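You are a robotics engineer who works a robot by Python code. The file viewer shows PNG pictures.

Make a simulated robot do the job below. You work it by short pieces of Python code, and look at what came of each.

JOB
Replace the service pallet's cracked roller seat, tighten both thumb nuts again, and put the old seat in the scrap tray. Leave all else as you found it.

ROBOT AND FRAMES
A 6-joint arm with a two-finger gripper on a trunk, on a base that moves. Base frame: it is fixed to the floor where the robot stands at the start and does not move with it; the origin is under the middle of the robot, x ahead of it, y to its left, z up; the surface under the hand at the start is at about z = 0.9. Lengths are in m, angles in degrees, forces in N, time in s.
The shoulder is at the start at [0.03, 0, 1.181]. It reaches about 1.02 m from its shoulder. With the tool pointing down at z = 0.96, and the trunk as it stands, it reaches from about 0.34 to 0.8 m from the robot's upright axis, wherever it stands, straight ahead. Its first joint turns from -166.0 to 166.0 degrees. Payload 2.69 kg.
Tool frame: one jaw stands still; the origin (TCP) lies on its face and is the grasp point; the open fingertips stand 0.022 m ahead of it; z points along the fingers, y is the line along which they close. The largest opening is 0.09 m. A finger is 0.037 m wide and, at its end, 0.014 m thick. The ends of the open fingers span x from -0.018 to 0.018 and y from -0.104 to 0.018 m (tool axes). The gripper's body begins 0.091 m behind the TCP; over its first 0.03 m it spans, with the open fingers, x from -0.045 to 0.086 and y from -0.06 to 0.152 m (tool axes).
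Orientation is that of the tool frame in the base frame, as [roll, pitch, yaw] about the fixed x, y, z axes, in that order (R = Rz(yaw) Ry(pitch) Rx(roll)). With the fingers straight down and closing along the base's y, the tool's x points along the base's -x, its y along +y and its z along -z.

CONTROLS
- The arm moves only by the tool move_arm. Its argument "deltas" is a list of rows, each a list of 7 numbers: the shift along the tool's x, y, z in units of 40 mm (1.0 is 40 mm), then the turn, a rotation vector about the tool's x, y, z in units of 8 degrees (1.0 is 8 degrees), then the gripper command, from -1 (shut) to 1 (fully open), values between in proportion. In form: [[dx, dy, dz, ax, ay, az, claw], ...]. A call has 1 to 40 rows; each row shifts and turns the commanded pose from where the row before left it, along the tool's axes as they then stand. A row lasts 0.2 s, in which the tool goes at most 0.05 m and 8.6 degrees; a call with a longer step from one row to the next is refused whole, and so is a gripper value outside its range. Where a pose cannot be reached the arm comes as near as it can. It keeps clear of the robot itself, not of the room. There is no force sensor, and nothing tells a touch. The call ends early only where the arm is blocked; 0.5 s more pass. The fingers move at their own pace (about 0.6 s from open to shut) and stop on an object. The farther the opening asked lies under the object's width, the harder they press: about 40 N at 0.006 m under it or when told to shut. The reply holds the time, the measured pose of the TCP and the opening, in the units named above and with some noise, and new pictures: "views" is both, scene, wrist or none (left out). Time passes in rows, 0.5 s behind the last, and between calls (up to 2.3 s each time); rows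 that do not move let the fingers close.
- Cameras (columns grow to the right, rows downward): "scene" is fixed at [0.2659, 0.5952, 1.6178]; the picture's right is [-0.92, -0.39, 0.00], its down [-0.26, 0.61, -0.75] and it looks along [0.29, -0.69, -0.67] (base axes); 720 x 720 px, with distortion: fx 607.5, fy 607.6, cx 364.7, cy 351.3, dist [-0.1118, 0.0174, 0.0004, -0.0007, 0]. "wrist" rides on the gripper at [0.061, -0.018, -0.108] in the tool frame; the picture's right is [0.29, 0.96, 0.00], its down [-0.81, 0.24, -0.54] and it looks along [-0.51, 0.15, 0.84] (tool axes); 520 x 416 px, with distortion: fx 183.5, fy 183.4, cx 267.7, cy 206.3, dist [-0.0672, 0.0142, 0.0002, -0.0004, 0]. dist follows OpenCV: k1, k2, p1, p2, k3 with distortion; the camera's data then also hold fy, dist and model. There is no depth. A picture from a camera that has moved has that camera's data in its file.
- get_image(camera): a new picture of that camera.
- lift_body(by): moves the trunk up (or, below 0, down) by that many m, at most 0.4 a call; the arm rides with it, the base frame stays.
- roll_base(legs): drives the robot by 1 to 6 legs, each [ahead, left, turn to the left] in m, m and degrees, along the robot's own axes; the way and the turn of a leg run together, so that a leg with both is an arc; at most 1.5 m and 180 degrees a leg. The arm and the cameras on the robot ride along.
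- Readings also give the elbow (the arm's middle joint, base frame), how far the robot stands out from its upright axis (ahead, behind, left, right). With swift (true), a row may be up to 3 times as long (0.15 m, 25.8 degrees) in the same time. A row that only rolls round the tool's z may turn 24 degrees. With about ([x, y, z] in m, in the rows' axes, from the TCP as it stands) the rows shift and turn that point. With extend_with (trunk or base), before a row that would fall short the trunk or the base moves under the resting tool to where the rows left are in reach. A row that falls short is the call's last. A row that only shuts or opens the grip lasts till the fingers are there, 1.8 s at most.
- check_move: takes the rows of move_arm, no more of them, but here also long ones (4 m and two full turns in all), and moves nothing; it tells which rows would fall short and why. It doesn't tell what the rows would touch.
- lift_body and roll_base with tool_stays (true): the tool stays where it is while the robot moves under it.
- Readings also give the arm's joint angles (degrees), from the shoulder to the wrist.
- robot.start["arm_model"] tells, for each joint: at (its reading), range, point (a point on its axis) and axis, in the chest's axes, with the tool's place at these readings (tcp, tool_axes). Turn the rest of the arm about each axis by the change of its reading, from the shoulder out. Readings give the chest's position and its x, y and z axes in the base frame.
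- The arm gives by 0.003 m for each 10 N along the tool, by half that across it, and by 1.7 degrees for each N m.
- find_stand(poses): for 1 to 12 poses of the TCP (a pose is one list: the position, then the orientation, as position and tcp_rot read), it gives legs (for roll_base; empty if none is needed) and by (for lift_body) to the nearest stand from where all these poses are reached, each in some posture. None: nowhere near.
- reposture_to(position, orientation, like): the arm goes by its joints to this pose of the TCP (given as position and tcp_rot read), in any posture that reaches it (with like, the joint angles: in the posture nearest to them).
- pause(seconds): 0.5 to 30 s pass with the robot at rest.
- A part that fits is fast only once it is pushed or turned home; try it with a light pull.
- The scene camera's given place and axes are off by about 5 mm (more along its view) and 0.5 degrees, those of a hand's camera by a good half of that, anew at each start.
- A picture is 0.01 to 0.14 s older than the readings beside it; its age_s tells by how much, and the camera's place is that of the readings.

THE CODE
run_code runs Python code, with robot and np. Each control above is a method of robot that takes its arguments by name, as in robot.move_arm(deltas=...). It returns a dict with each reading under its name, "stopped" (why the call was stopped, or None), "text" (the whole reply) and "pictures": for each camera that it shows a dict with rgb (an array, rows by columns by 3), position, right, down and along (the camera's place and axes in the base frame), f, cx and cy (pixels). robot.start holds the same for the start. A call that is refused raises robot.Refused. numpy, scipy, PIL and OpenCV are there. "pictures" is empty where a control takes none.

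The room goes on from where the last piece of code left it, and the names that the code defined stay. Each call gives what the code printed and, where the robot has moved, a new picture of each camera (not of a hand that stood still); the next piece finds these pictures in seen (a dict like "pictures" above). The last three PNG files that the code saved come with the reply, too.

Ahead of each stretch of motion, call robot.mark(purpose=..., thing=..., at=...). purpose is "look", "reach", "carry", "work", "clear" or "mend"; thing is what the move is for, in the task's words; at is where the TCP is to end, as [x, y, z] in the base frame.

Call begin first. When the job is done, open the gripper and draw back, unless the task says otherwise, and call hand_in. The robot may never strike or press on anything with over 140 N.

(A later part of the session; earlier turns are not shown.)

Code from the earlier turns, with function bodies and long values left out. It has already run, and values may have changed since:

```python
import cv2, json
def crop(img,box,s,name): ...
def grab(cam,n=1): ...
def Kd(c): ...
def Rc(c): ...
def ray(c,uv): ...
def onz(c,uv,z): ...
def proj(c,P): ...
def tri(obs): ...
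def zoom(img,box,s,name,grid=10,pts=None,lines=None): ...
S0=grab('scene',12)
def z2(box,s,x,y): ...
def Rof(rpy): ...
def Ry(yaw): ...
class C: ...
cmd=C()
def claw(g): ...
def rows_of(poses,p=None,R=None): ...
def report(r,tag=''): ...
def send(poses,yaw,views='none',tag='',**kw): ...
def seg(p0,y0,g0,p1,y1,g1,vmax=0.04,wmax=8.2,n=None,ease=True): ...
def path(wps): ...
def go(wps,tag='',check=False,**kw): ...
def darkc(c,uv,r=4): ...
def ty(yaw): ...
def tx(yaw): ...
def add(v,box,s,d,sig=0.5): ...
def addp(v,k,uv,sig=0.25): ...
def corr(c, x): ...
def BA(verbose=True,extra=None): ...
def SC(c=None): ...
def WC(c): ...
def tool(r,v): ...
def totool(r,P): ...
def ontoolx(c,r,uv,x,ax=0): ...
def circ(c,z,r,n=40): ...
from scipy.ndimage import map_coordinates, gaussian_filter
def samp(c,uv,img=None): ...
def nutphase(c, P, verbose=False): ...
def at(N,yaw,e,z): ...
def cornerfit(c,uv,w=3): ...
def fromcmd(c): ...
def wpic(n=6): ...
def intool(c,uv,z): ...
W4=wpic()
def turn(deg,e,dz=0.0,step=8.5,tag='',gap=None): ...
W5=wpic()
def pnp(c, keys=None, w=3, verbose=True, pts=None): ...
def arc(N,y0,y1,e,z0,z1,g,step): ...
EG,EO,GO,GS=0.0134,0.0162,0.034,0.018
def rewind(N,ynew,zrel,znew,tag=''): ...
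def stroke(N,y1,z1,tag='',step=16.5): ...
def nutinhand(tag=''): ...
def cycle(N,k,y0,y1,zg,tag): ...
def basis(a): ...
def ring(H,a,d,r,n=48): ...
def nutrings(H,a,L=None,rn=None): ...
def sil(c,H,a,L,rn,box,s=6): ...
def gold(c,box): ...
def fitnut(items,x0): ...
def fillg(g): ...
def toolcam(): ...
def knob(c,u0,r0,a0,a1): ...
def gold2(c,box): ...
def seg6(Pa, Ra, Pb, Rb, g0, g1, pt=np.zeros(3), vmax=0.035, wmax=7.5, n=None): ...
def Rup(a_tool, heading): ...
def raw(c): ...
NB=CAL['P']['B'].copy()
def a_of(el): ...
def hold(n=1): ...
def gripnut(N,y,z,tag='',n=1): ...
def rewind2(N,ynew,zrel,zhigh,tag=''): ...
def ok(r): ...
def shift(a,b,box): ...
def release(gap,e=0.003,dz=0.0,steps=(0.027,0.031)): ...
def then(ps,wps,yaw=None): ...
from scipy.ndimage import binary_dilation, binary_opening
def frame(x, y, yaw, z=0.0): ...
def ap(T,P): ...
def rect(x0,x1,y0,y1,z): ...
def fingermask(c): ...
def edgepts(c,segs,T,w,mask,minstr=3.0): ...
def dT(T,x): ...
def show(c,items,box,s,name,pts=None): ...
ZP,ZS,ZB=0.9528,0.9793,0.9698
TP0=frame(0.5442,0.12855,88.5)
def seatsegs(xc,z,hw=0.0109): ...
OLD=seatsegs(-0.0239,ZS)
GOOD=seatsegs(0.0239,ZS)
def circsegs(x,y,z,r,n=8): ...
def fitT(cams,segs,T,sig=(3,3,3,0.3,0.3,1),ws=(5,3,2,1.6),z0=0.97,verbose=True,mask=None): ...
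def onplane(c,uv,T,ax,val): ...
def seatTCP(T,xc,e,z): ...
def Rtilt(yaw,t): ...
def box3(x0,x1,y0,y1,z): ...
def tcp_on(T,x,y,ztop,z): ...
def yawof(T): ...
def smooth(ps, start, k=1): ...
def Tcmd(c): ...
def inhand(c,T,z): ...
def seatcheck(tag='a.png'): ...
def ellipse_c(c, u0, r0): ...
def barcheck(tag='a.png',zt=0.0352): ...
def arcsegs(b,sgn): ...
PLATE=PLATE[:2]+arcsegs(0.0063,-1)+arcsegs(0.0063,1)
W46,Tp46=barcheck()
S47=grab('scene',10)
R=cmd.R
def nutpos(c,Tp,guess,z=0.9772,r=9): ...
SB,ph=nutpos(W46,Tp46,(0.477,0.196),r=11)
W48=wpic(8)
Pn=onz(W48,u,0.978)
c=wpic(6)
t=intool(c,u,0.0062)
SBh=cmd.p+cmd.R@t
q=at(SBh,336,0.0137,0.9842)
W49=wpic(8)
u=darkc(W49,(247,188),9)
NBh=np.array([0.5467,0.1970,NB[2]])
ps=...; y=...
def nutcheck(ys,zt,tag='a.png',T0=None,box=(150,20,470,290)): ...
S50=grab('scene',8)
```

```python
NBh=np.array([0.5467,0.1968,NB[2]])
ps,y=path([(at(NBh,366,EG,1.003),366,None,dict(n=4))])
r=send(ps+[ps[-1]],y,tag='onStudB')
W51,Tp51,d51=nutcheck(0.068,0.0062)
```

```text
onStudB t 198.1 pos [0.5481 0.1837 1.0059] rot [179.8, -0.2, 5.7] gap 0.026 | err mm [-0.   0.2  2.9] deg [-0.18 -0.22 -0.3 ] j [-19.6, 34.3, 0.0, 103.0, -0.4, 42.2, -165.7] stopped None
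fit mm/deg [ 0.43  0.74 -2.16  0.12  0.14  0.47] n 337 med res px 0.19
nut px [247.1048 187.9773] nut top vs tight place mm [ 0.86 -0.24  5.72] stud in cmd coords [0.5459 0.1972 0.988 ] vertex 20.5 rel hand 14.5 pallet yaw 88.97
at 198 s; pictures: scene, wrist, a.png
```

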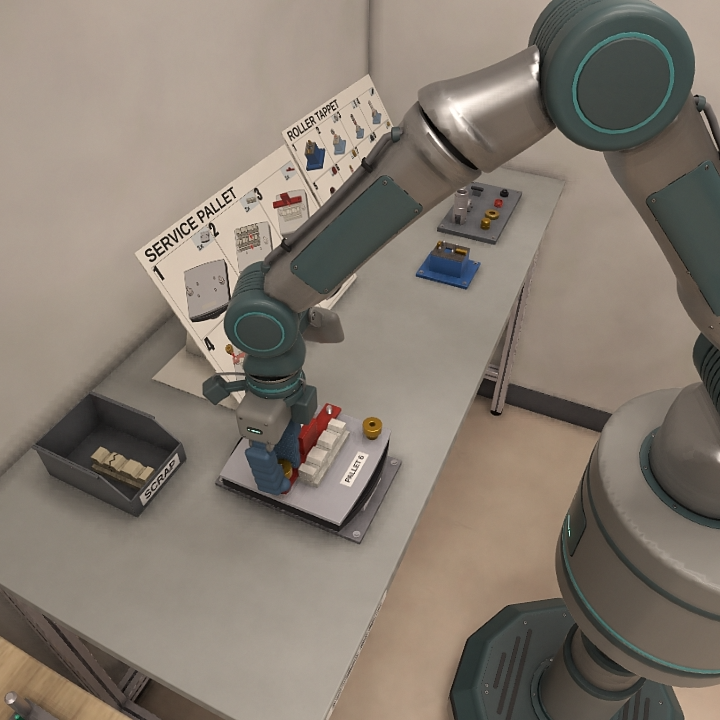

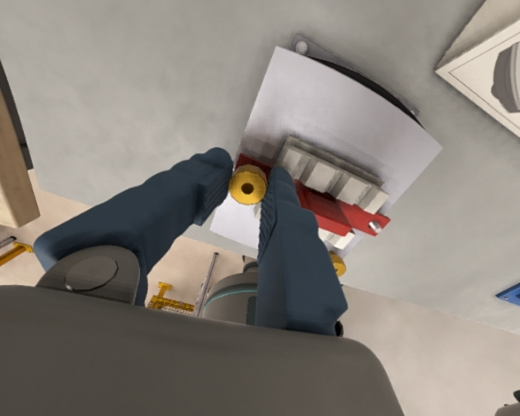

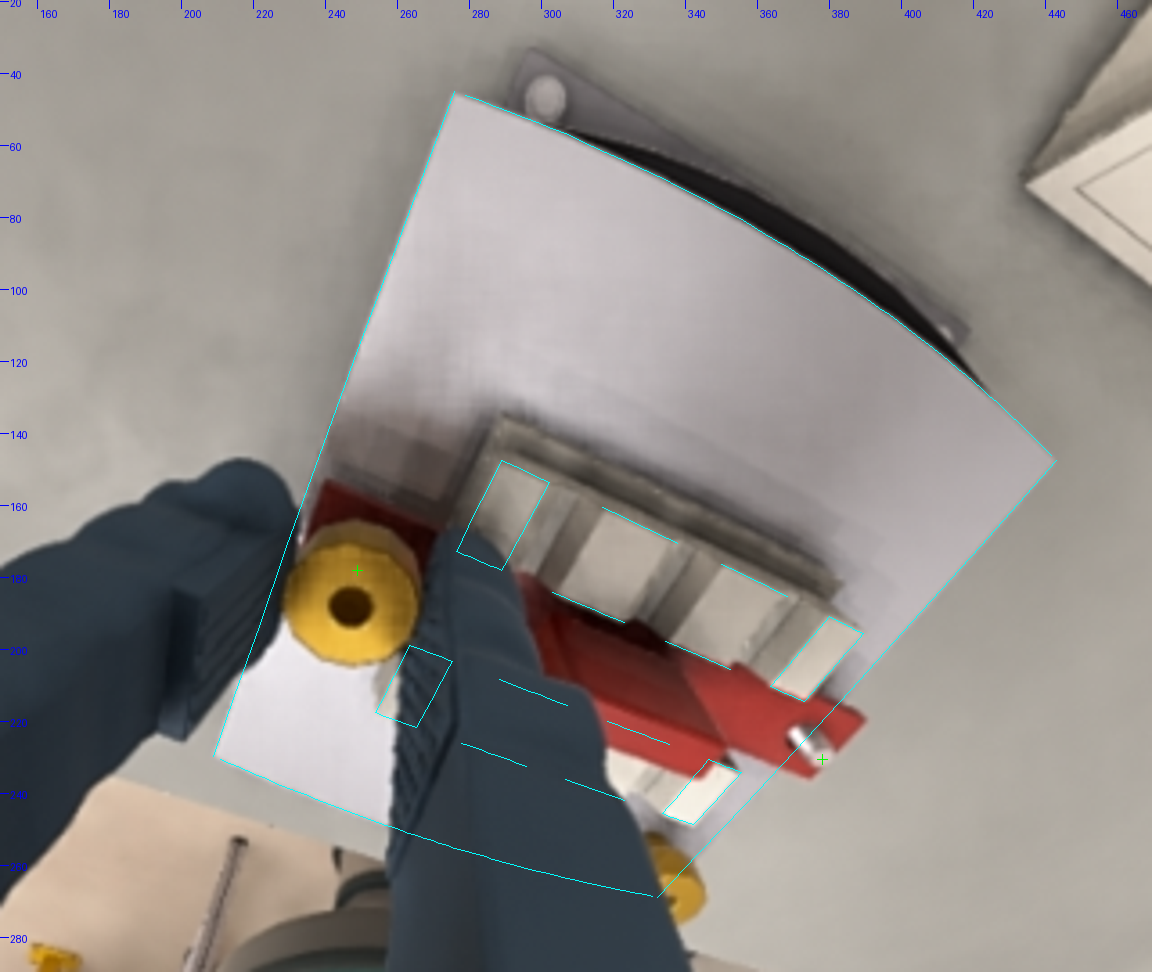

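```python
NBh=np.array([0.5464,0.1969,NB[2]])
robot.mark(purpose='work',thing='second thumb nut',at=at(NBh,36,EG,1.002).tolist())
r=stroke(NBh,36,1.0024,'B in1',step=8.5)
W52,Tp52,d52=nutcheck(0.068,0.0062,box=(130,20,450,290))
```

```text
B in1 t 206.6 pos [0.5542 0.187  1.0033] rot [180.0, -0.3, 36.2] gap 0.026 | err mm [-0.1  0.9  0.9] deg [ 0.18 -0.24  0.2 ] j [-19.5, 35.1, 0.0, 101.8, 0.1, 42.7, 163.3] stopped None
fit mm/deg [-0.28  0.93 -0.98 -0.18 -0.18  0.14] n 273 med res px 0.15
nut px [247.0835 187.9974] nut top vs tight place mm [ 0.92 -0.47  4.3 ] stud in cmd coords [0.5455 0.1975 0.9888] vertex 21.8 rel hand 15.8 pallet yaw 88.64
at 207 s; pictures: scene, wrist, a.png
```

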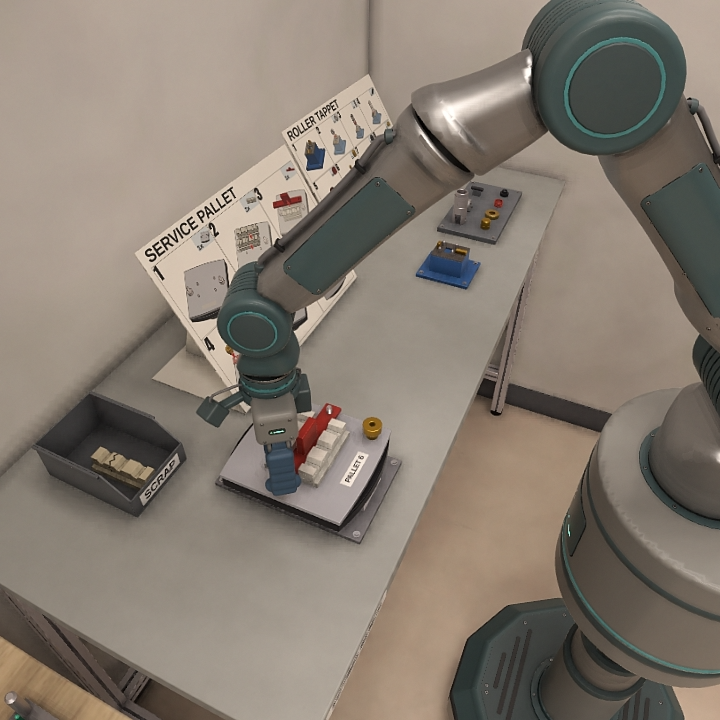

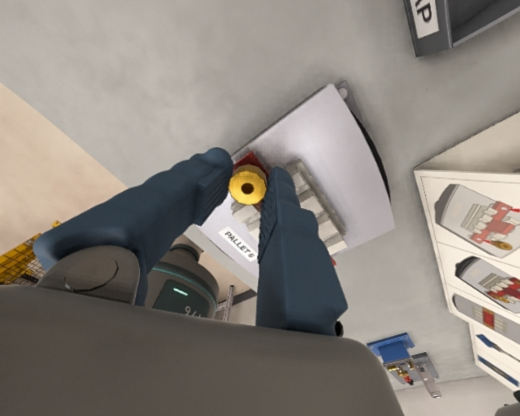

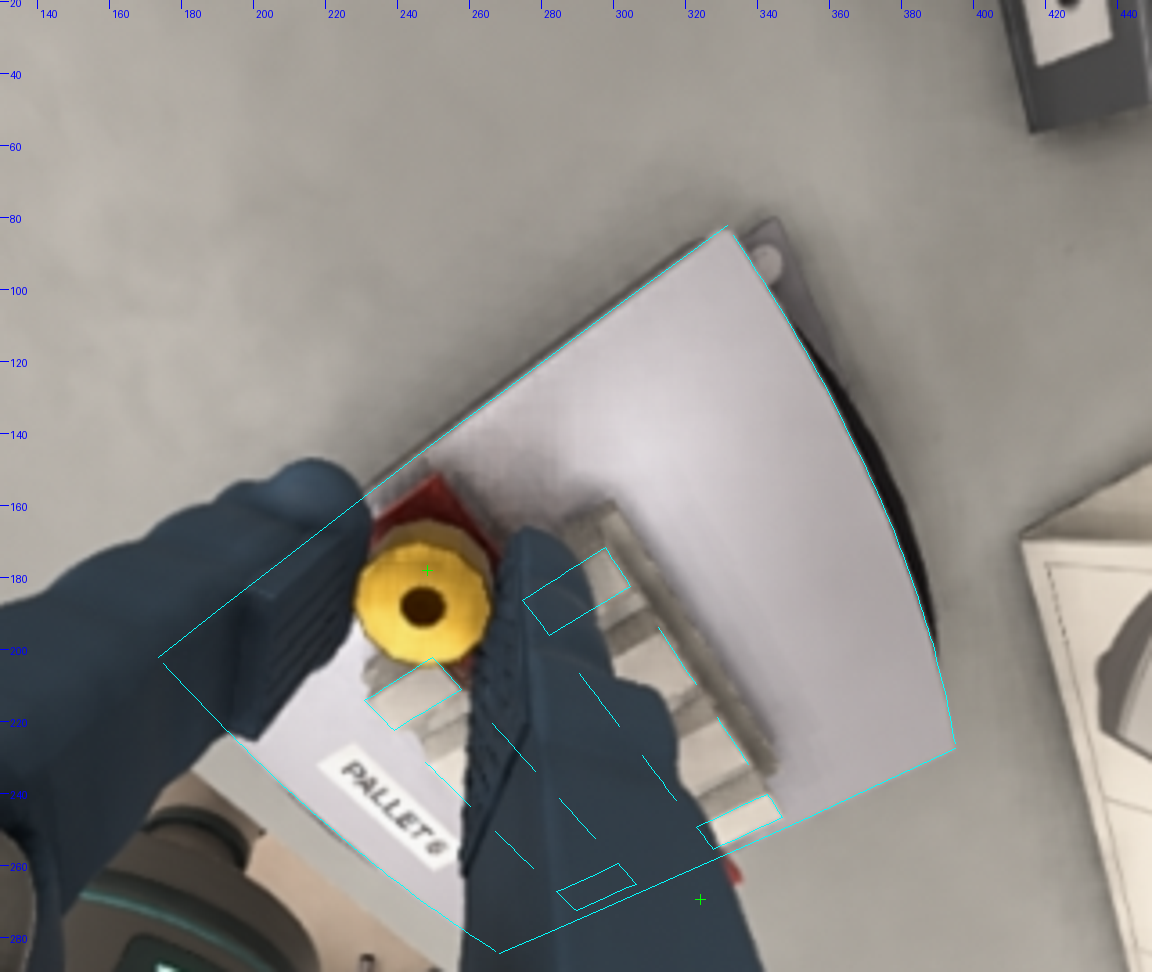

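```python
r=send([(at(NBh,36,EG,1.0058),cmd.R,GS)]*3,36,tag='B check pull')
W53,Tp53,d53=nutcheck(0.068,0.0062,tag=None); print(shift(W52,W53,(290,60,400,260)))
```

```text
B check pull t 207.2 pos [0.5542 0.187  1.0033] rot [180.0, -0.2, 36.1] gap 0.026 | err mm [-0.1  0.9 -2.5] deg [ 0.12 -0.16  0.1 ] j [-19.5, 35.0, 0.0, 101.8, 0.1, 42.7, 163.4] stopped None
fit mm/deg [-0.19  0.94  2.36 -0.17 -0.18  0.19] n 274 med res px 0.18
nut px [247.0869 187.9916] nut top vs tight place mm [ 0.89 -0.47  4.33] stud in cmd coords [0.5455 0.1975 0.9922] vertex 21.9 rel hand 15.9 pallet yaw 88.69
(array([ 0.02, -0.12], dtype=float32), 0.999)
at 207 s; pictures: scene, wrist
```

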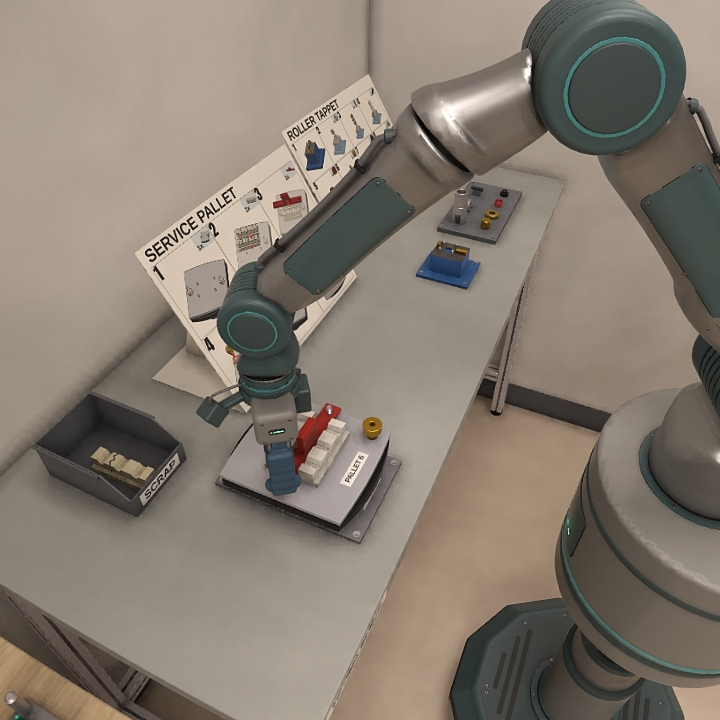

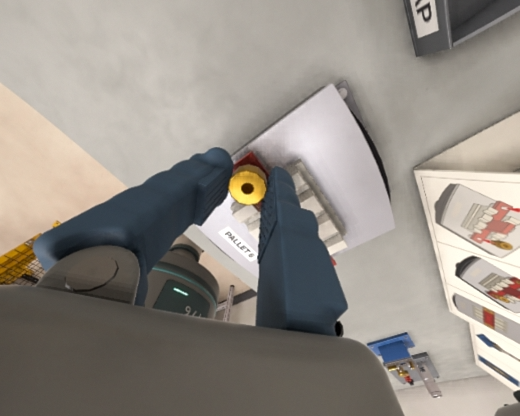

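```python
zrel=1.0038
for k,zg in ((2,1.004),(3,1.0037),(4,1.0034)):
    r=rewind2(NBh,366,zrel,1.0056,f'B rewind{k}')
    r=gripnut(NBh,366,zg,f'B grip{k}')
    if not ok(r): print('bad grip'); break
    ca,Ta,da=nutcheck(0.068,0.0075,tag=None)
    r=stroke(NBh,36,zg-0.00115,f'B in{k}',step=15); zrel=cmd.p[2]
    cb,Tb,db=nutcheck(0.068,0.0075,tag=None); print('drawn down mm',round((da[2]-db[2])*1e3,2))
    if not ok(r): print('odd'); break
zoom(cb['rgb'],(180,130,300,240),8,'a.png',grid=10)
```

```text
B rewind2 t 211.9 pos [0.547  0.1804 1.0051] rot [179.8, -0.2, 6.3] gap 0.0341 | err mm [-1.1 -0.4 -0.5] deg [-0.18 -0.22  0.3 ] j [-19.4, 34.2, 0.0, 103.3, -0.4, 42.3, -166.6] stopped None
B grip2 t 213.5 pos [0.5469 0.1831 1.0041] rot [179.8, -0.1, 6.0] gap 0.026 | err mm [-0.9 -0.5  0.1] deg [-0.19 -0.12 -0.  ] j [-19.7, 34.5, 0.0, 103.0, -0.5, 42.4, -165.8] stopped None
fit mm/deg [ 0.56  1.03 -0.07  0.29 -0.02  0.22] n 339 med res px 0.12
nut px [247.2486 187.3015] nut top vs tight place mm [ 0.09 -0.38  3.13] stud in cmd coords [0.5463 0.1974 0.9903] vertex 21.7 rel hand 15.7 pallet yaw 88.72
B in2 t 218.5 pos [0.5542 0.1859 1.0038] rot [-180.0, -0.2, 36.3] gap 0.026 | err mm [-0.1 -0.2  1. ] deg [ 0.12 -0.16  0.3 ] j [-19.5, 35.3, 0.0, 101.7, 0.1, 42.7, 163.2] stopped None
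fit mm/deg [ 0.17  1.31  0.54 -0.15 -0.1   0.03] n 278 med res px 0.18
nut px [247.1574 187.3017] nut top vs tight place mm [ 0.17 -0.85  1.89] stud in cmd coords [0.5461 0.1979 0.9904] vertex 21.2 rel hand 15.2 pallet yaw 88.53
drawn down mm 1.23
B rewind3 t 223.0 pos [0.5468 0.1816 1.005 ] rot [-180.0, 0.1, 6.1] gap 0.0337 | err mm [-1.3  0.8 -0.6] deg [-0.01  0.1   0.1 ] j [-19.3, 34.4, 0.0, 103.2, 0.0, 42.4, -166.9] stopped None
B grip3 t 224.2 pos [0.547  0.1831 1.0027] rot [179.7, 0.1, 6.0] gap 0.0266 | err mm [-0.8 -0.5 -1. ] deg [-0.31  0.07  0.  ] j [-19.7, 34.6, 0.0, 102.9, -0.4, 42.5, -166.1] stopped None
fit mm/deg [ 0.97  1.15  0.76  0.21 -0.24  0.13] n 346 med res px 0.16
nut px [247.3371 186.7477] nut top vs tight place mm [ 0.11 -0.43  2.09] stud in cmd coords [0.5467 0.1976 0.991 ] vertex 22.3 rel hand 16.3 pallet yaw 88.63
B in3 t 229.2 pos [0.553 0.186 1.002] rot [179.9, -0.3, 35.7] gap 0.0261 | err mm [-1.3 -0.1 -0.6] deg [ 0.09 -0.3  -0.3 ] j [-19.5, 35.3, 0.0, 101.9, -0.1, 42.4, 163.9] stopped None
fit mm/deg [ 0.76  1.53  1.32 -0.07 -0.09  0.32] n 281 med res px 0.13
nut px [247.4433 186.8892] nut top vs tight place mm [ 0.29 -0.9   0.71] stud in cmd coords [0.5464 0.1981 0.9912] vertex 21.1 rel hand 15.1 pallet yaw 88.82
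drawn down mm 1.38
B rewind4 t 233.4 pos [0.5468 0.1811 1.0041] rot [-179.9, 0.0, 6.3] gap 0.0338 | err mm [-1.3  0.3 -1.5] deg [0.1  0.01 0.3 ] j [-19.2, 34.3, 0.0, 103.3, 0.2, 42.1, -167.2] stopped None
B grip4 t 234.9 pos [0.5454 0.1828 1.0021] rot [179.9, 0.0, 6.1] gap 0.0261 | err mm [-2.4 -0.8 -1.3] deg [-0.1  -0.01  0.1 ] j [-19.6, 34.5, 0.0, 103.3, -0.2, 42.0, -166.4] stopped None
fit mm/deg [ 1.51  0.95  1.48  0.14 -0.05  0.06] n 345 med res px 0.13
nut px [247.6222 185.7799] nut top vs tight place mm [ 0.2  -0.18  1.16] stud in cmd coords [0.5474 0.1974 0.9916] vertex 21.4 rel hand 15.4 pallet yaw 88.56
B in4 t 240.0 pos [0.5531 0.1849 1.0013] rot [179.9, 0.1, 36.3] gap 0.0261 | err mm [-1.2 -1.2 -1. ] deg [-0.14  0.02  0.3 ] j [-19.5, 35.5, 0.0, 101.6, 0.1, 42.7, 163.2] stopped None
fit mm/deg [ 0.9   1.88  1.77 -0.08 -0.2  -0.07] n 286 med res px 0.21
nut px [247.5427 185.8505] nut top vs tight place mm [ 0.31 -0.65 -0.02] stud in cmd coords [0.5469 0.1984 0.9917] vertex 21.0 rel hand 15.0 pallet yaw 88.43
drawn down mm 1.18
at 240 s; pictures: scene, wrist, a.png
```

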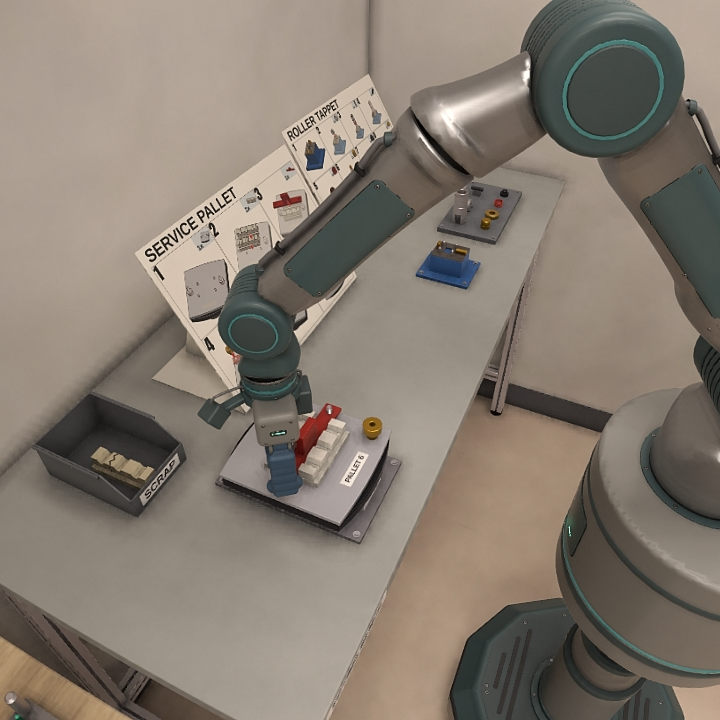

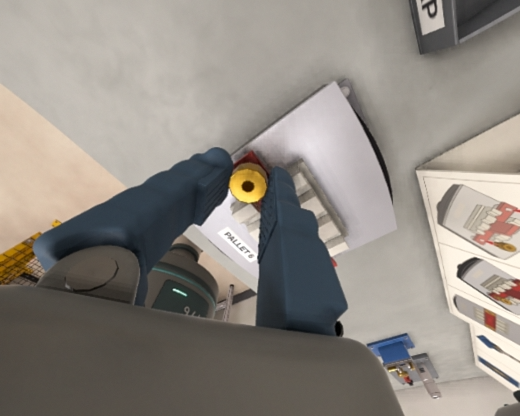

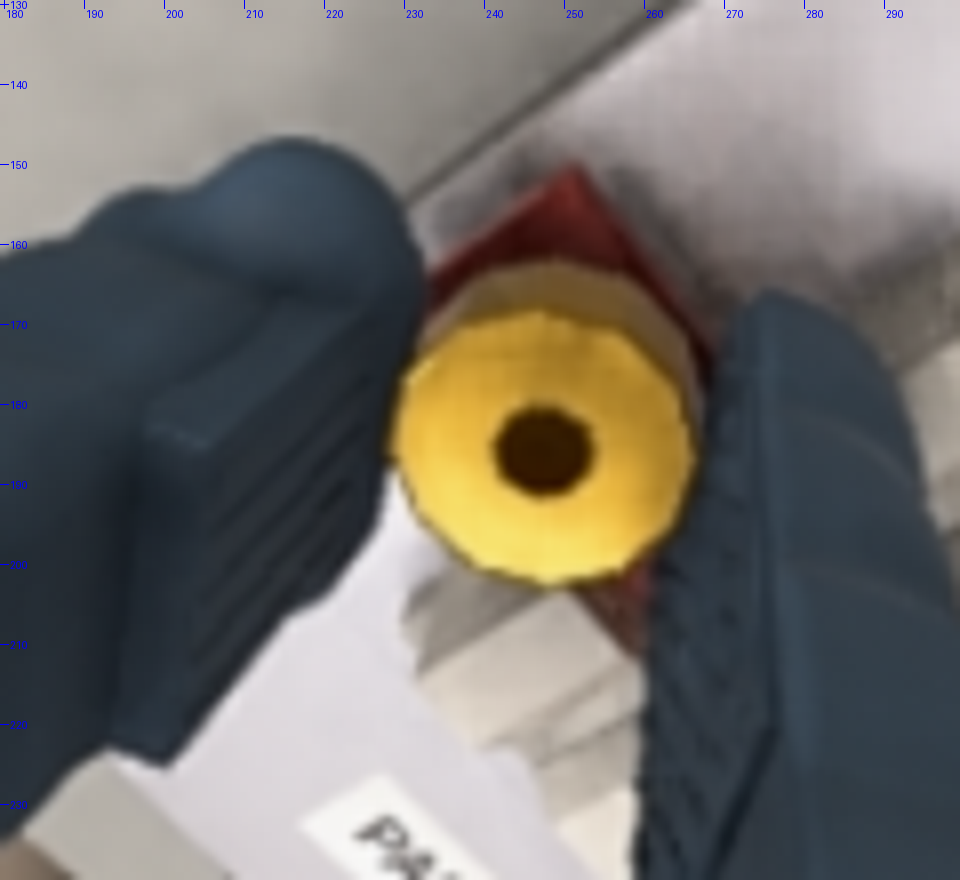

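```python
NBh=np.array([0.5469,0.1975,NB[2]])
r=rewind2(NBh,366,cmd.p[2],1.0056,'B rewind5')
r=gripnut(NBh,366,1.003,'B grip5')
def tightcheck(ys,tag=None):
    c,T,d=nutcheck(ys,0.0085,tag=tag); return c,T,d
HIST=[]
c,T,d=tightcheck(0.068); HIST.append(c)
if ok(r):
    r=stroke(NBh,366-105,1.0028,'B in5',step=8.5)
    c,T,d=tightcheck(0.068); HIST.append(c)
a=np.concatenate([s['rgb'][155:215,215:280] for s in HIST],1); zoom(a,(0,0,a.shape[1],60),9,'a.png',grid=0)
```

```text
B rewind5 t 244.5 pos [0.549  0.1823 1.003 ] rot [179.9, 0.1, 6.0] gap 0.0339 | err mm [ 0.4  0.9 -2.6] deg [-0.11  0.09  0.  ] j [-19.3, 34.7, 0.0, 102.8, -0.1, 42.4, -166.7] stopped None
B grip5 t 245.6 pos [0.5489 0.1826 0.9999] rot [179.8, 0.2, 5.9] gap 0.0258 | err mm [ 0.6 -1.6 -3.1] deg [-0.22  0.18 -0.1 ] j [-19.7, 35.0, 0.0, 102.7, -0.4, 42.3, -165.9] stopped None
fit mm/deg [ 0.21  1.43  2.99  0.22 -0.04  0.2 ] n 343 med res px 0.18
nut px [246.8529 189.098 ] nut top vs tight place mm [-1.07 -0.57 -1.84] stud in cmd coords [0.546  0.1979 0.9932] vertex 22.1 rel hand 16.1 pallet yaw 88.7
B in5 t 248.8 pos [0.5335 0.1971 1.0003] rot [179.9, -0.2, -99.1] gap 0.0258 | err mm [-0.2 -2.5 -2.5] deg [-0.18  0.13 -0.1 ] j [-21.6, 34.1, 0.0, 104.4, -0.3, 41.5, -59.2] stopped None
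fit mm/deg [-0.69  3.48  1.82 -0.02 -0.25 -1.29] n 362 med res px 0.17
nut px [247.8232 188.9922] nut top vs tight place mm [-0.21 -0.68 -0.59] stud in cmd coords [0.5468 0.2    0.9918] vertex 10.1 rel hand 19.1 pallet yaw 87.21
at 249 s; pictures: scene, wrist, a.png
```

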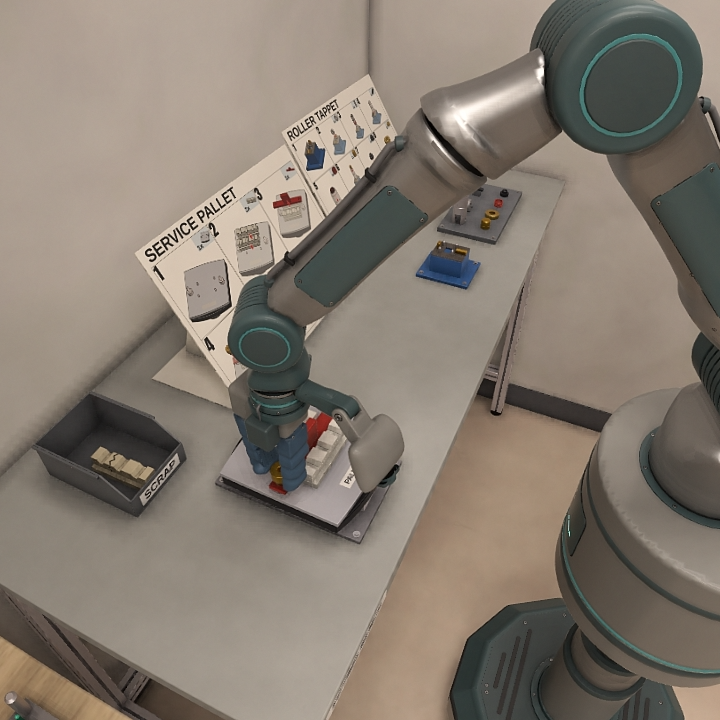

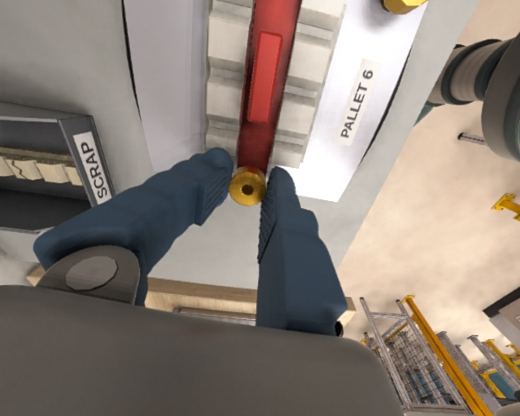

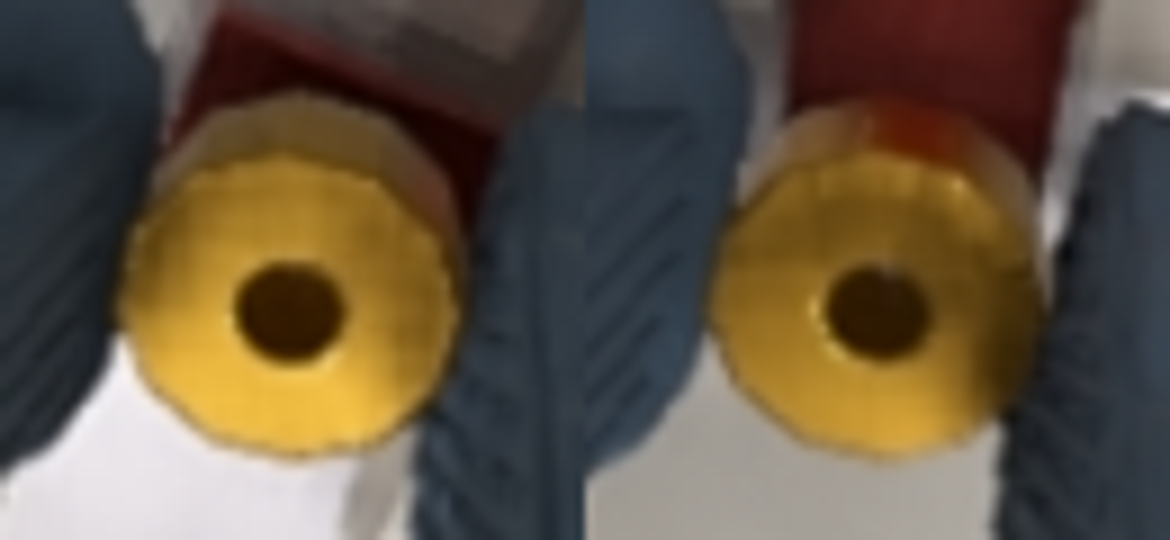

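```python
S54=grab('scene',12)
BOX2=dict(cornerNB=(328,512,350,535),cornerFB=(210,462,238,485),nutA=(362,415,385,440),base=(345,526,368,545))
print({nm:shift(S47,S54,b)[0] for nm,b in BOX2.items()})
c=HIST[-1]; show(c,[(PLATE+GOOD+OLD,T)],(110,0,430,230),3.8,'a.png')
zoom(S54['rgb'],(205,380,415,550),5.5,'b.png')
def nutphase2(c,zt=0.0075,u0=(247.5,188)):
    # match a 12-gon to the nut's outline in the hand's frame
    u=darkc(c,u0,9); t=intool(c,u,zt); Tc=Tcmd(c); out=[]
    ph=np.arange(0,30,0.5); s=np.linspace(0.08,0.92,9)
    f=gaussian_filter(c['f32'],(0.4,0.4,0)); y=(f[...,0]+f[...,1])/2-0.9*f[...,2]
    best=[]
    for p in ph:
        a=np.radians(p+30*np.arange(13)); Vx=np.c_[np.cos(a),np.sin(a)]
        E=(Vx[:-1,None]*(1-s)[None,:,None]+Vx[1:,None]*s[None,:,None]).reshape(-1,2)
        sc=[]
        for r_ in np.arange(0.0130,0.0144,0.0001):
            vals=[]
            for rr in (r_-0.0003,r_+0.0003):
                P=ap(Tc,np.c_[t[0]+rr*E[:,0],t[1]+rr*E[:,1],np.full(len(E),zt)]); uv=proj(c,P); vals.append(map_coordinates(y,[uv[:,1],uv[:,0]],order=1))
            sc.append((vals[0]-vals[1]).reshape(12,-1).mean(1))
        best.append(np.array(sc).max(0).sum())
    best=np.array(best); z=(best*np.exp(1j*np.radians(ph*12))).sum(); return round((-np.degrees(np.angle(z))/12)%30,1), round(abs(z)/best.sum(),4)
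for cc in [W4,W5,W51,W52,ca,cb]+HIST: print(nutphase2(cc),end=' ')
```

```text
Traceback (most recent call last):
  File "code87", line 4, in <module>
    print({nm:shift(S47,S54,b)[0] for nm,b in BOX2.items()})
              ~~~~~^^^^^^^^^^^
  File "code52", line 5, in shift
    M=np.eye(2,3,dtype=np.float32); cc_,M=cv2.findTransformECC(A,B,M,cv2.MOTION_TRANSLATION,(3,100,1e-6),None,1); return np.round(M[:,2],2),round(cc_,3)
                                          ~~~~~~~~~~~~~~~~~~~~^^^^^^^^^^^^^^^^^^^^^^^^^^^^^^^^^^^^^^^^^^^^^^^^^^
cv2.error: OpenCV(4.12.0) /io/opencv/modules/video/src/ecc.cpp:589: error: (-7:Iterations do not converge) The algorithm stopped before its convergence. The correlation is going to be minimized. Images may be uncorrelated or non-overlapped in function 'findTransformECC'
at 249 s; pictures: none, as the robot has not moved
```

```python
def shifts(a,b,boxes):
    o={}
    for nm,bx_ in boxes.items():
        try: s_,q_=shift(a,b,bx_); o[nm]=(s_.round(2).tolist(),round(q_,2))
        except cv2.error: o[nm]=None
    return o
print(shifts(S47,S54,BOX2))
c=HIST[-1]; show(c,[(PLATE+GOOD+OLD,T)],(110,0,430,230),3.8,'a.png')
zoom(S54['rgb'],(205,380,415,550),5.5,'b.png')
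def nutphase2(c,zt=0.0075,u0=(247.5,188)):
    u=darkc(c,u0,9); t=intool(c,u,zt); Tc=Tcmd(c)
    ph=np.arange(0,30,1.0); s=np.linspace(0.04,0.96,9)
    f=gaussian_filter(c['f32'],(0.4,0.4,0)); y=(f[...,0]+f[...,1])/2-0.9*f[...,2]
    best=[]
    for p in ph:
        a=np.radians(p+30*np.arange(13)); Vx=np.c_[np.cos(a),np.sin(a)]
        E=(Vx[:-1,None]*(1-s)[None,:,None]+Vx[1:,None]*s[None,:,None]).reshape(-1,2)
        sc=[]
        for r_ in np.arange(0.0128,0.0146,0.0001):
            vals=[]
            for rr in (r_-0.0003,r_+0.0003):
                P=ap(Tc,np.c_[t[0]+rr*E[:,0],t[1]+rr*E[:,1],np.full(len(E),zt)]); uv=proj(c,P); vals.append(map_coordinates(y,[uv[:,1],uv[:,0]],order=1))
            sc.append((vals[0]-vals[1]).reshape(4,-1).mean(1))
        best.append(np.array(sc).max(0).sum())
    best=np.array(best); z=(best*np.exp(1j*np.radians(ph*12))).sum(); return float(round((-np.degrees(np.angle(z))/12)%30,1)), float(round(abs(z)/best.sum(),4))
for cc in [W4,W5,W51,W52,ca,cb]+HIST: print(nutphase2(cc),end=' ')
```

```text
{'cornerNB': ([-1.399999976158142, 1.149999976158142], 0.96), 'cornerFB': ([0.41999998688697815, -0.9300000071525574], 0.98), 'nutA': None, 'base': ([-0.019999999552965164, 0.0], 0.99)}
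(14.9, 0.0053) (12.8, 0.0057) (14.2, 0.0053) (15.3, 0.0077) (13.5, 0.007) (14.0, 0.0096) (14.6, 0.0062) (16.0, 0.0054)
at 249 s; pictures: a.png, b.png
```

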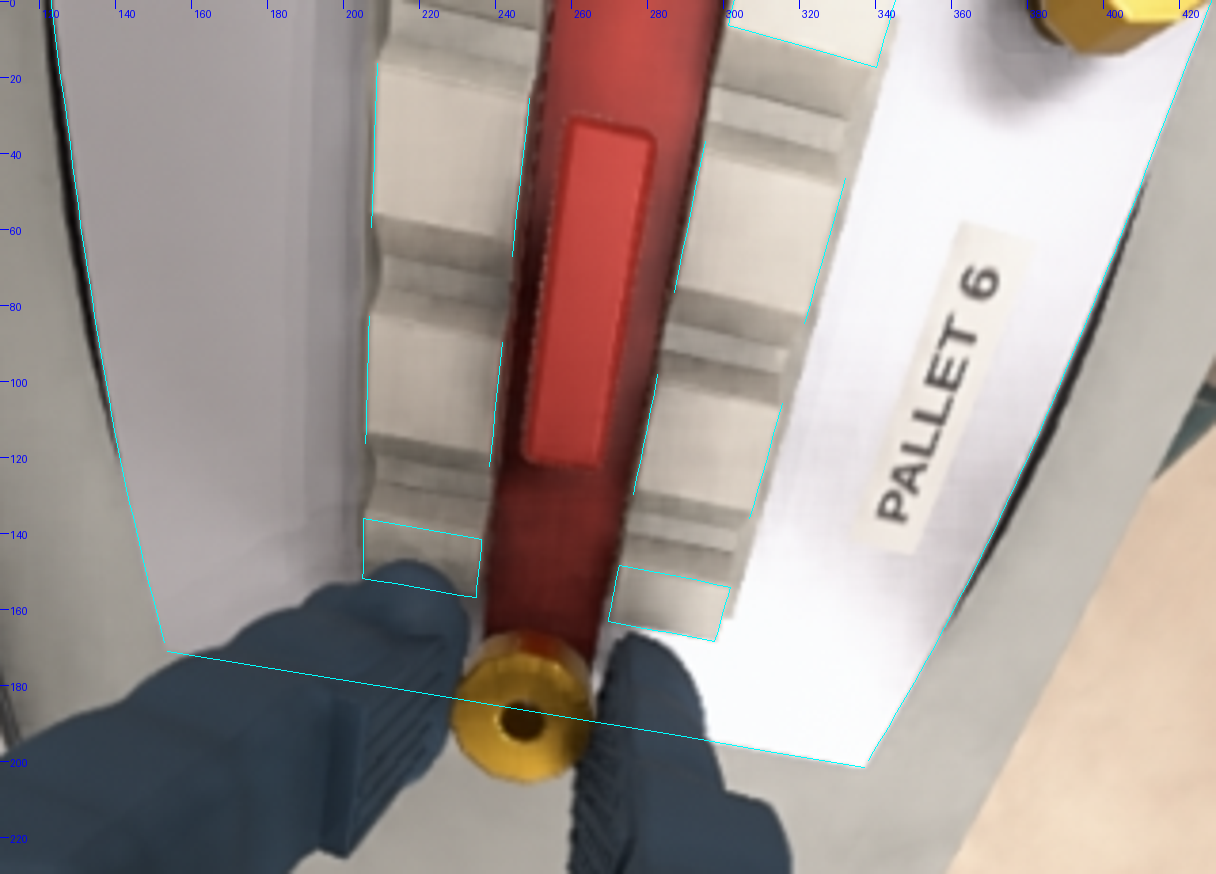

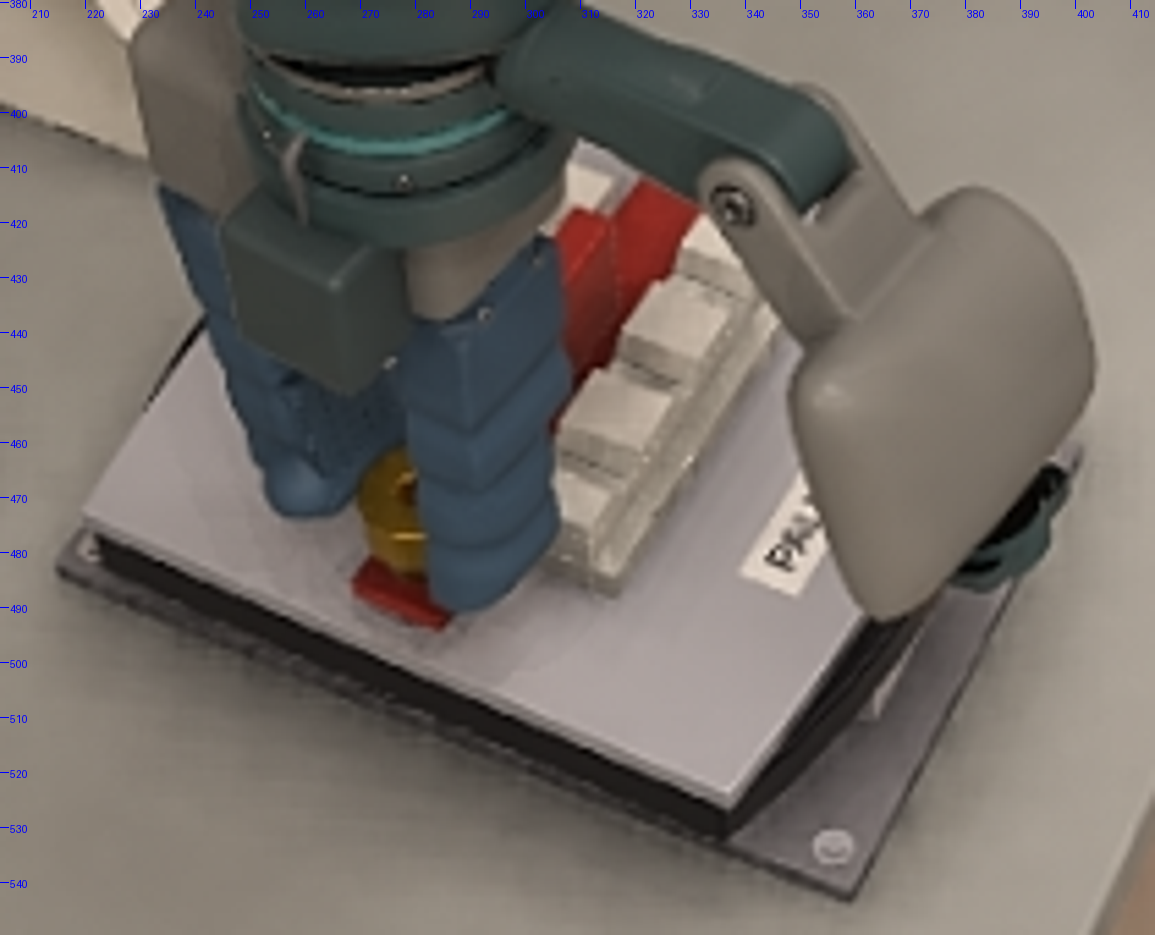

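```python
c,Tp,d=nutcheck(0.068,0.0075,tag='a.png')
print(nutphase2(c), Tp[:3,3])
S=grab('scene',6)
print(shifts(S47,S,BOX2)); print(shifts(S0,S,BOX2))
print(BOX2)
zoom(S['rgb'] if 'rgb' in S else S['f32'],(150,150,570,570),2.2,'b.png')
```

```text
fit mm/deg [-0.69  3.46  1.81 -0.04 -0.26 -1.3 ] n 363 med res px 0.17
nut px [247.8124 188.9986] nut top vs tight place mm [-0.23 -1.19  0.44] stud in cmd coords [0.5468 0.2    0.9918] vertex 10.2 rel hand 19.2 pallet yaw 87.2
(16.1, 0.0054) [0.5479 0.1312 0.0018]
{'cornerNB': ([-1.399999976158142, 1.149999976158142], 0.96), 'cornerFB': ([0.5099999904632568, -0.7599999904632568], 0.9), 'nutA': None, 'base': ([-0.009999999776482582, 0.0], 0.99)}
{'cornerNB': ([-1.2000000476837158, 1.149999976158142], 0.99), 'cornerFB': ([0.5699999928474426, -1.1100000143051147], 0.98), 'nutA': ([-5.760000228881836, 3.9200000762939453], 0.54), 'base': ([-0.019999999552965164, 0.009999999776482582], 0.99)}
{'cornerNB': (328, 512, 350, 535), 'cornerFB': (210, 462, 238, 485), 'nutA': (362, 415, 385, 440), 'base': (345, 526, 368, 545)}
at 249 s; pictures: a.png, b.png
```

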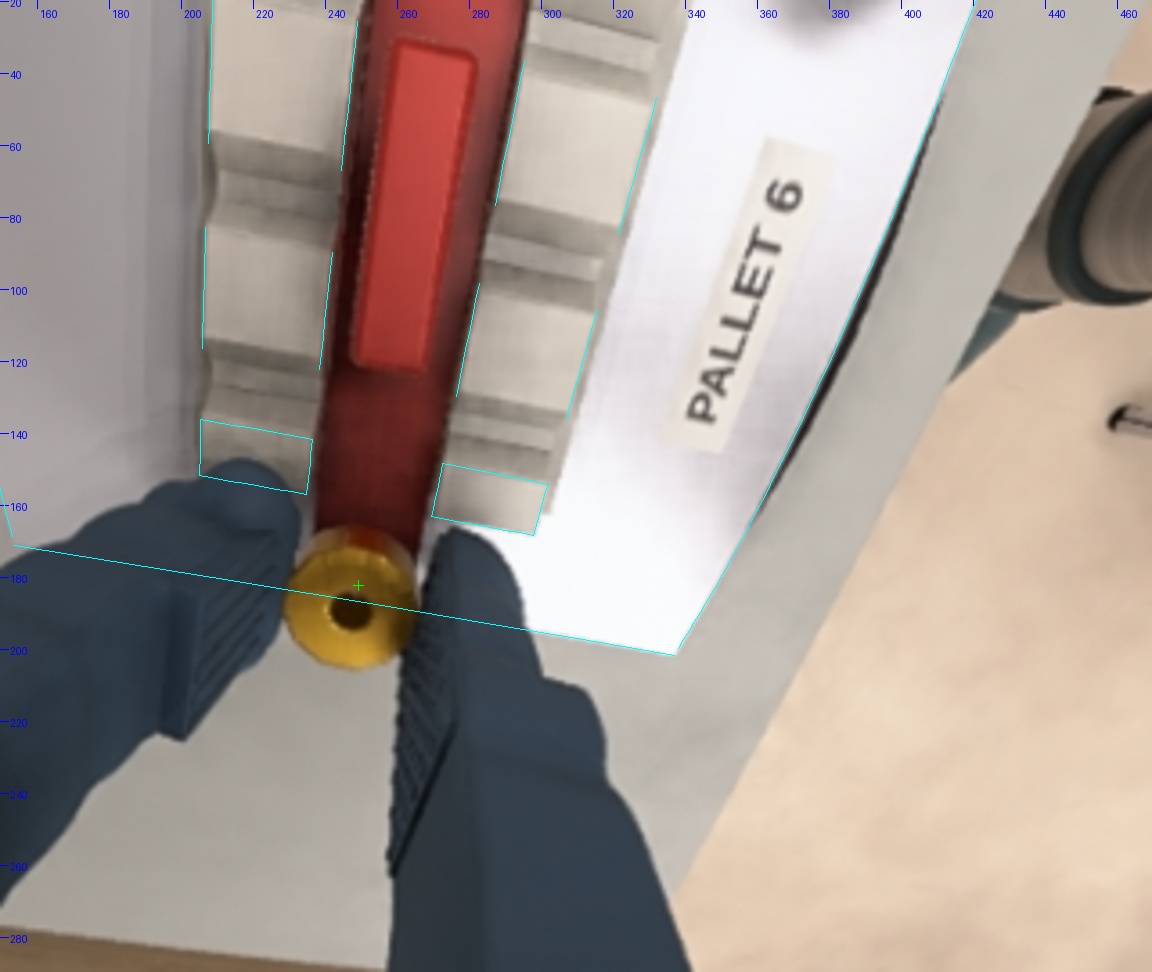

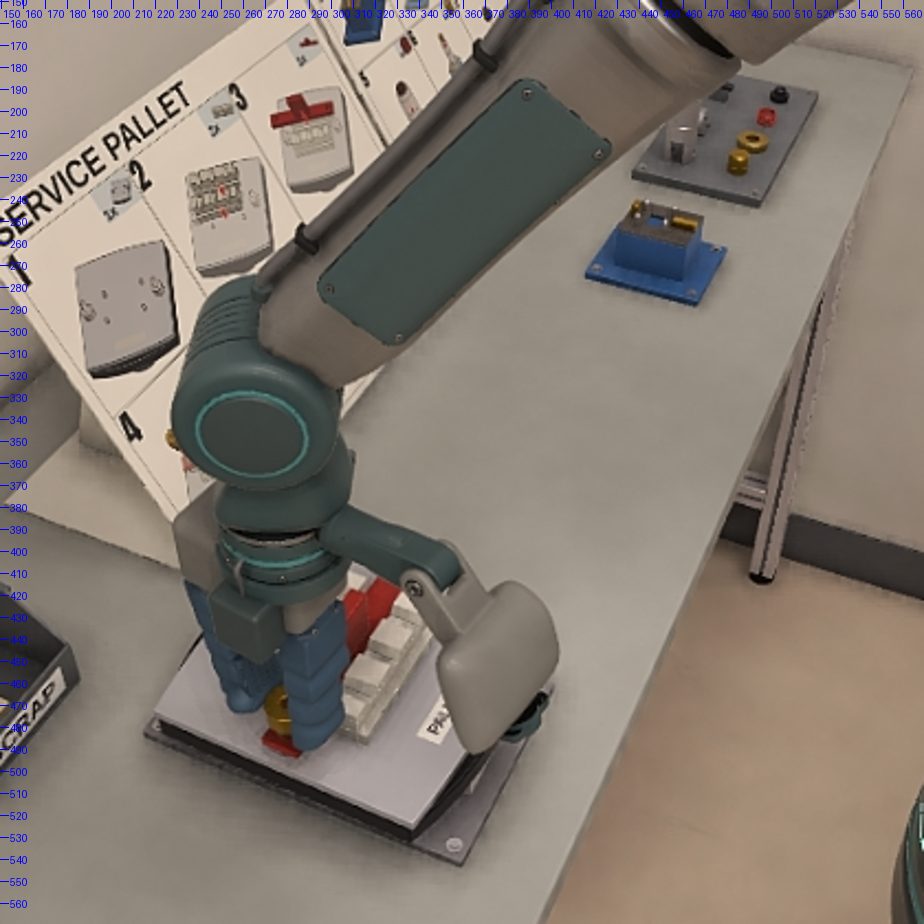

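```python
robot.mark(purpose="work",thing="second thumb nut",at=[float(v) for v in at(NBh,246,EG,1.003)])
r=stroke(NBh,246,1.003,tag='B+15',step=5)
c,Tp,d=nutcheck(0.068,0.0075,tag='a.png')
print(nutphase2(c), Tp[:3,3])
S=grab('scene',6)
print(shifts(S47,S,BOX2))
```

```text
B+15 t 249.8 pos [0.5331 0.2013 1.0011] rot [-179.9, -0.2, -113.8] gap 0.0258 | err mm [-1.6 -1.7 -1.9] deg [-0.22 -0.01  0.2 ] j [-21.9, 34.2, 0.0, 104.1, -0.2, 41.7, -44.2] stopped None
fit mm/deg [-0.4   3.17  1.96 -0.08 -0.19 -1.48] n 323 med res px 0.2
nut px [247.2659 189.2034] nut top vs tight place mm [-0.01 -0.72  0.52] stud in cmd coords [0.5474 0.1997 0.9919] vertex 24.4 rel hand 18.4 pallet yaw 87.02
(17.8, 0.0027) [0.547  0.1303 0.002 ]
{'cornerNB': ([-1.3899999856948853, 1.159999966621399], 0.96), 'cornerFB': ([0.4300000071525574, -0.9200000166893005], 0.98), 'nutA': ([1.1299999952316284, 1.600000023841858], 0.92), 'base': ([-0.0, 0.009999999776482582], 0.99)}
at 250 s; pictures: scene, wrist, a.png
```

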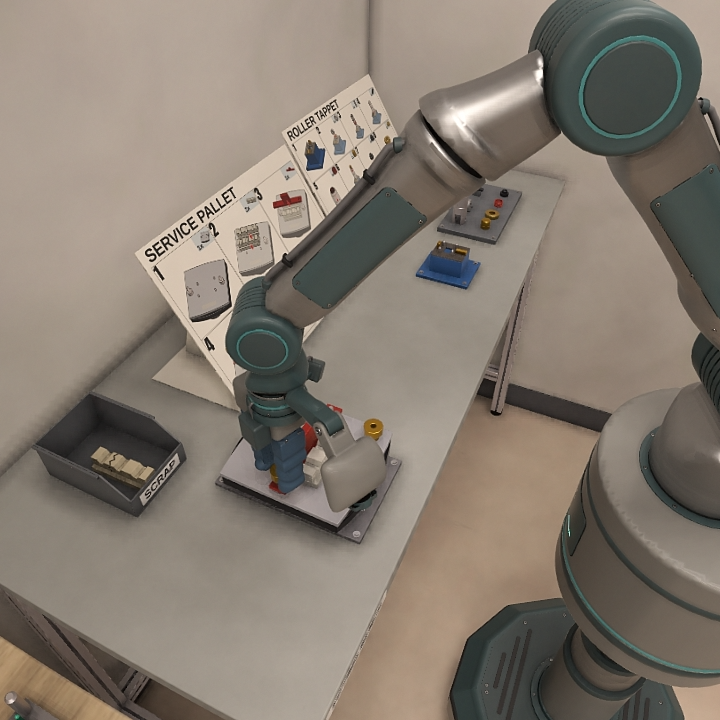

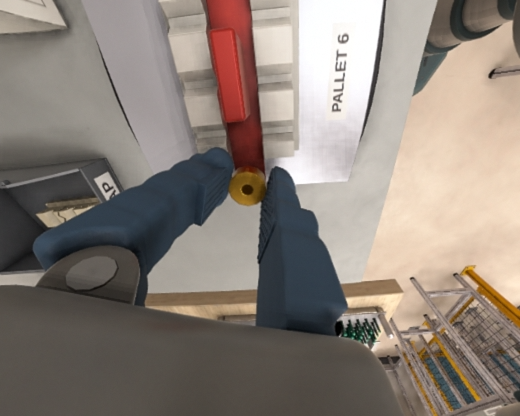

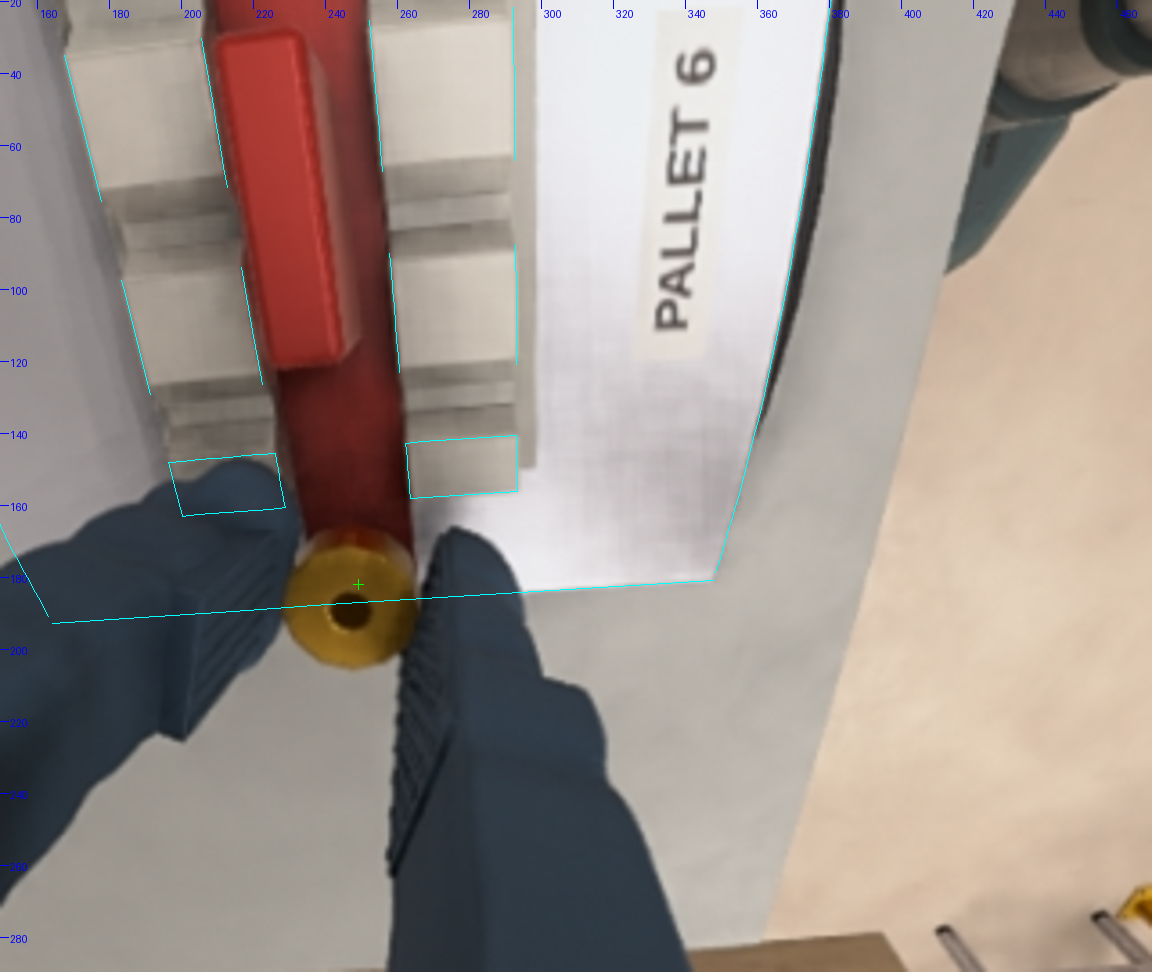

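```python
robot.mark(purpose="work",thing="second thumb nut",at=[float(v) for v in at(NBh,216,EG,1.0033)])
r=stroke(NBh,216,1.0033,tag='B+30',step=6)
c,Tp,d=nutcheck(0.068,0.0075,tag='a.png')
print(nutphase2(c), Tp[:3,3])
S=grab('scene',6)
print(shifts(S47,S,BOX2))
```

```text
B+30 t 251.5 pos [0.5373 0.2068 1.0002] rot [179.8, -0.4, -143.7] gap 0.0258 | err mm [-1.7 -1.5 -3.1] deg [-0.07  0.44  0.3 ] j [-22.2, 34.9, 0.0, 102.8, 0.0, 42.5, -14.1] stopped None
fit mm/deg [ 0.02  2.38  2.55 -0.06 -0.43 -1.76] n 428 med res px 0.2
nut px [247.039  189.1982] nut top vs tight place mm [ 0.14 -0.37  0.21] stud in cmd coords [0.548  0.1988 0.9925] vertex 26.7 rel hand 20.7 pallet yaw 86.74
(19.6, 0.0014) [0.5515 0.1296 0.0026]
{'cornerNB': ([-1.3200000524520874, 1.1200000047683716], 0.96), 'cornerFB': ([0.4000000059604645, -0.9200000166893005], 0.97), 'nutA': ([1.0299999713897705, 1.649999976158142], 0.98), 'base': ([-0.009999999776482582, 0.0], 0.99)}
at 251 s; pictures: scene, wrist, a.png
```

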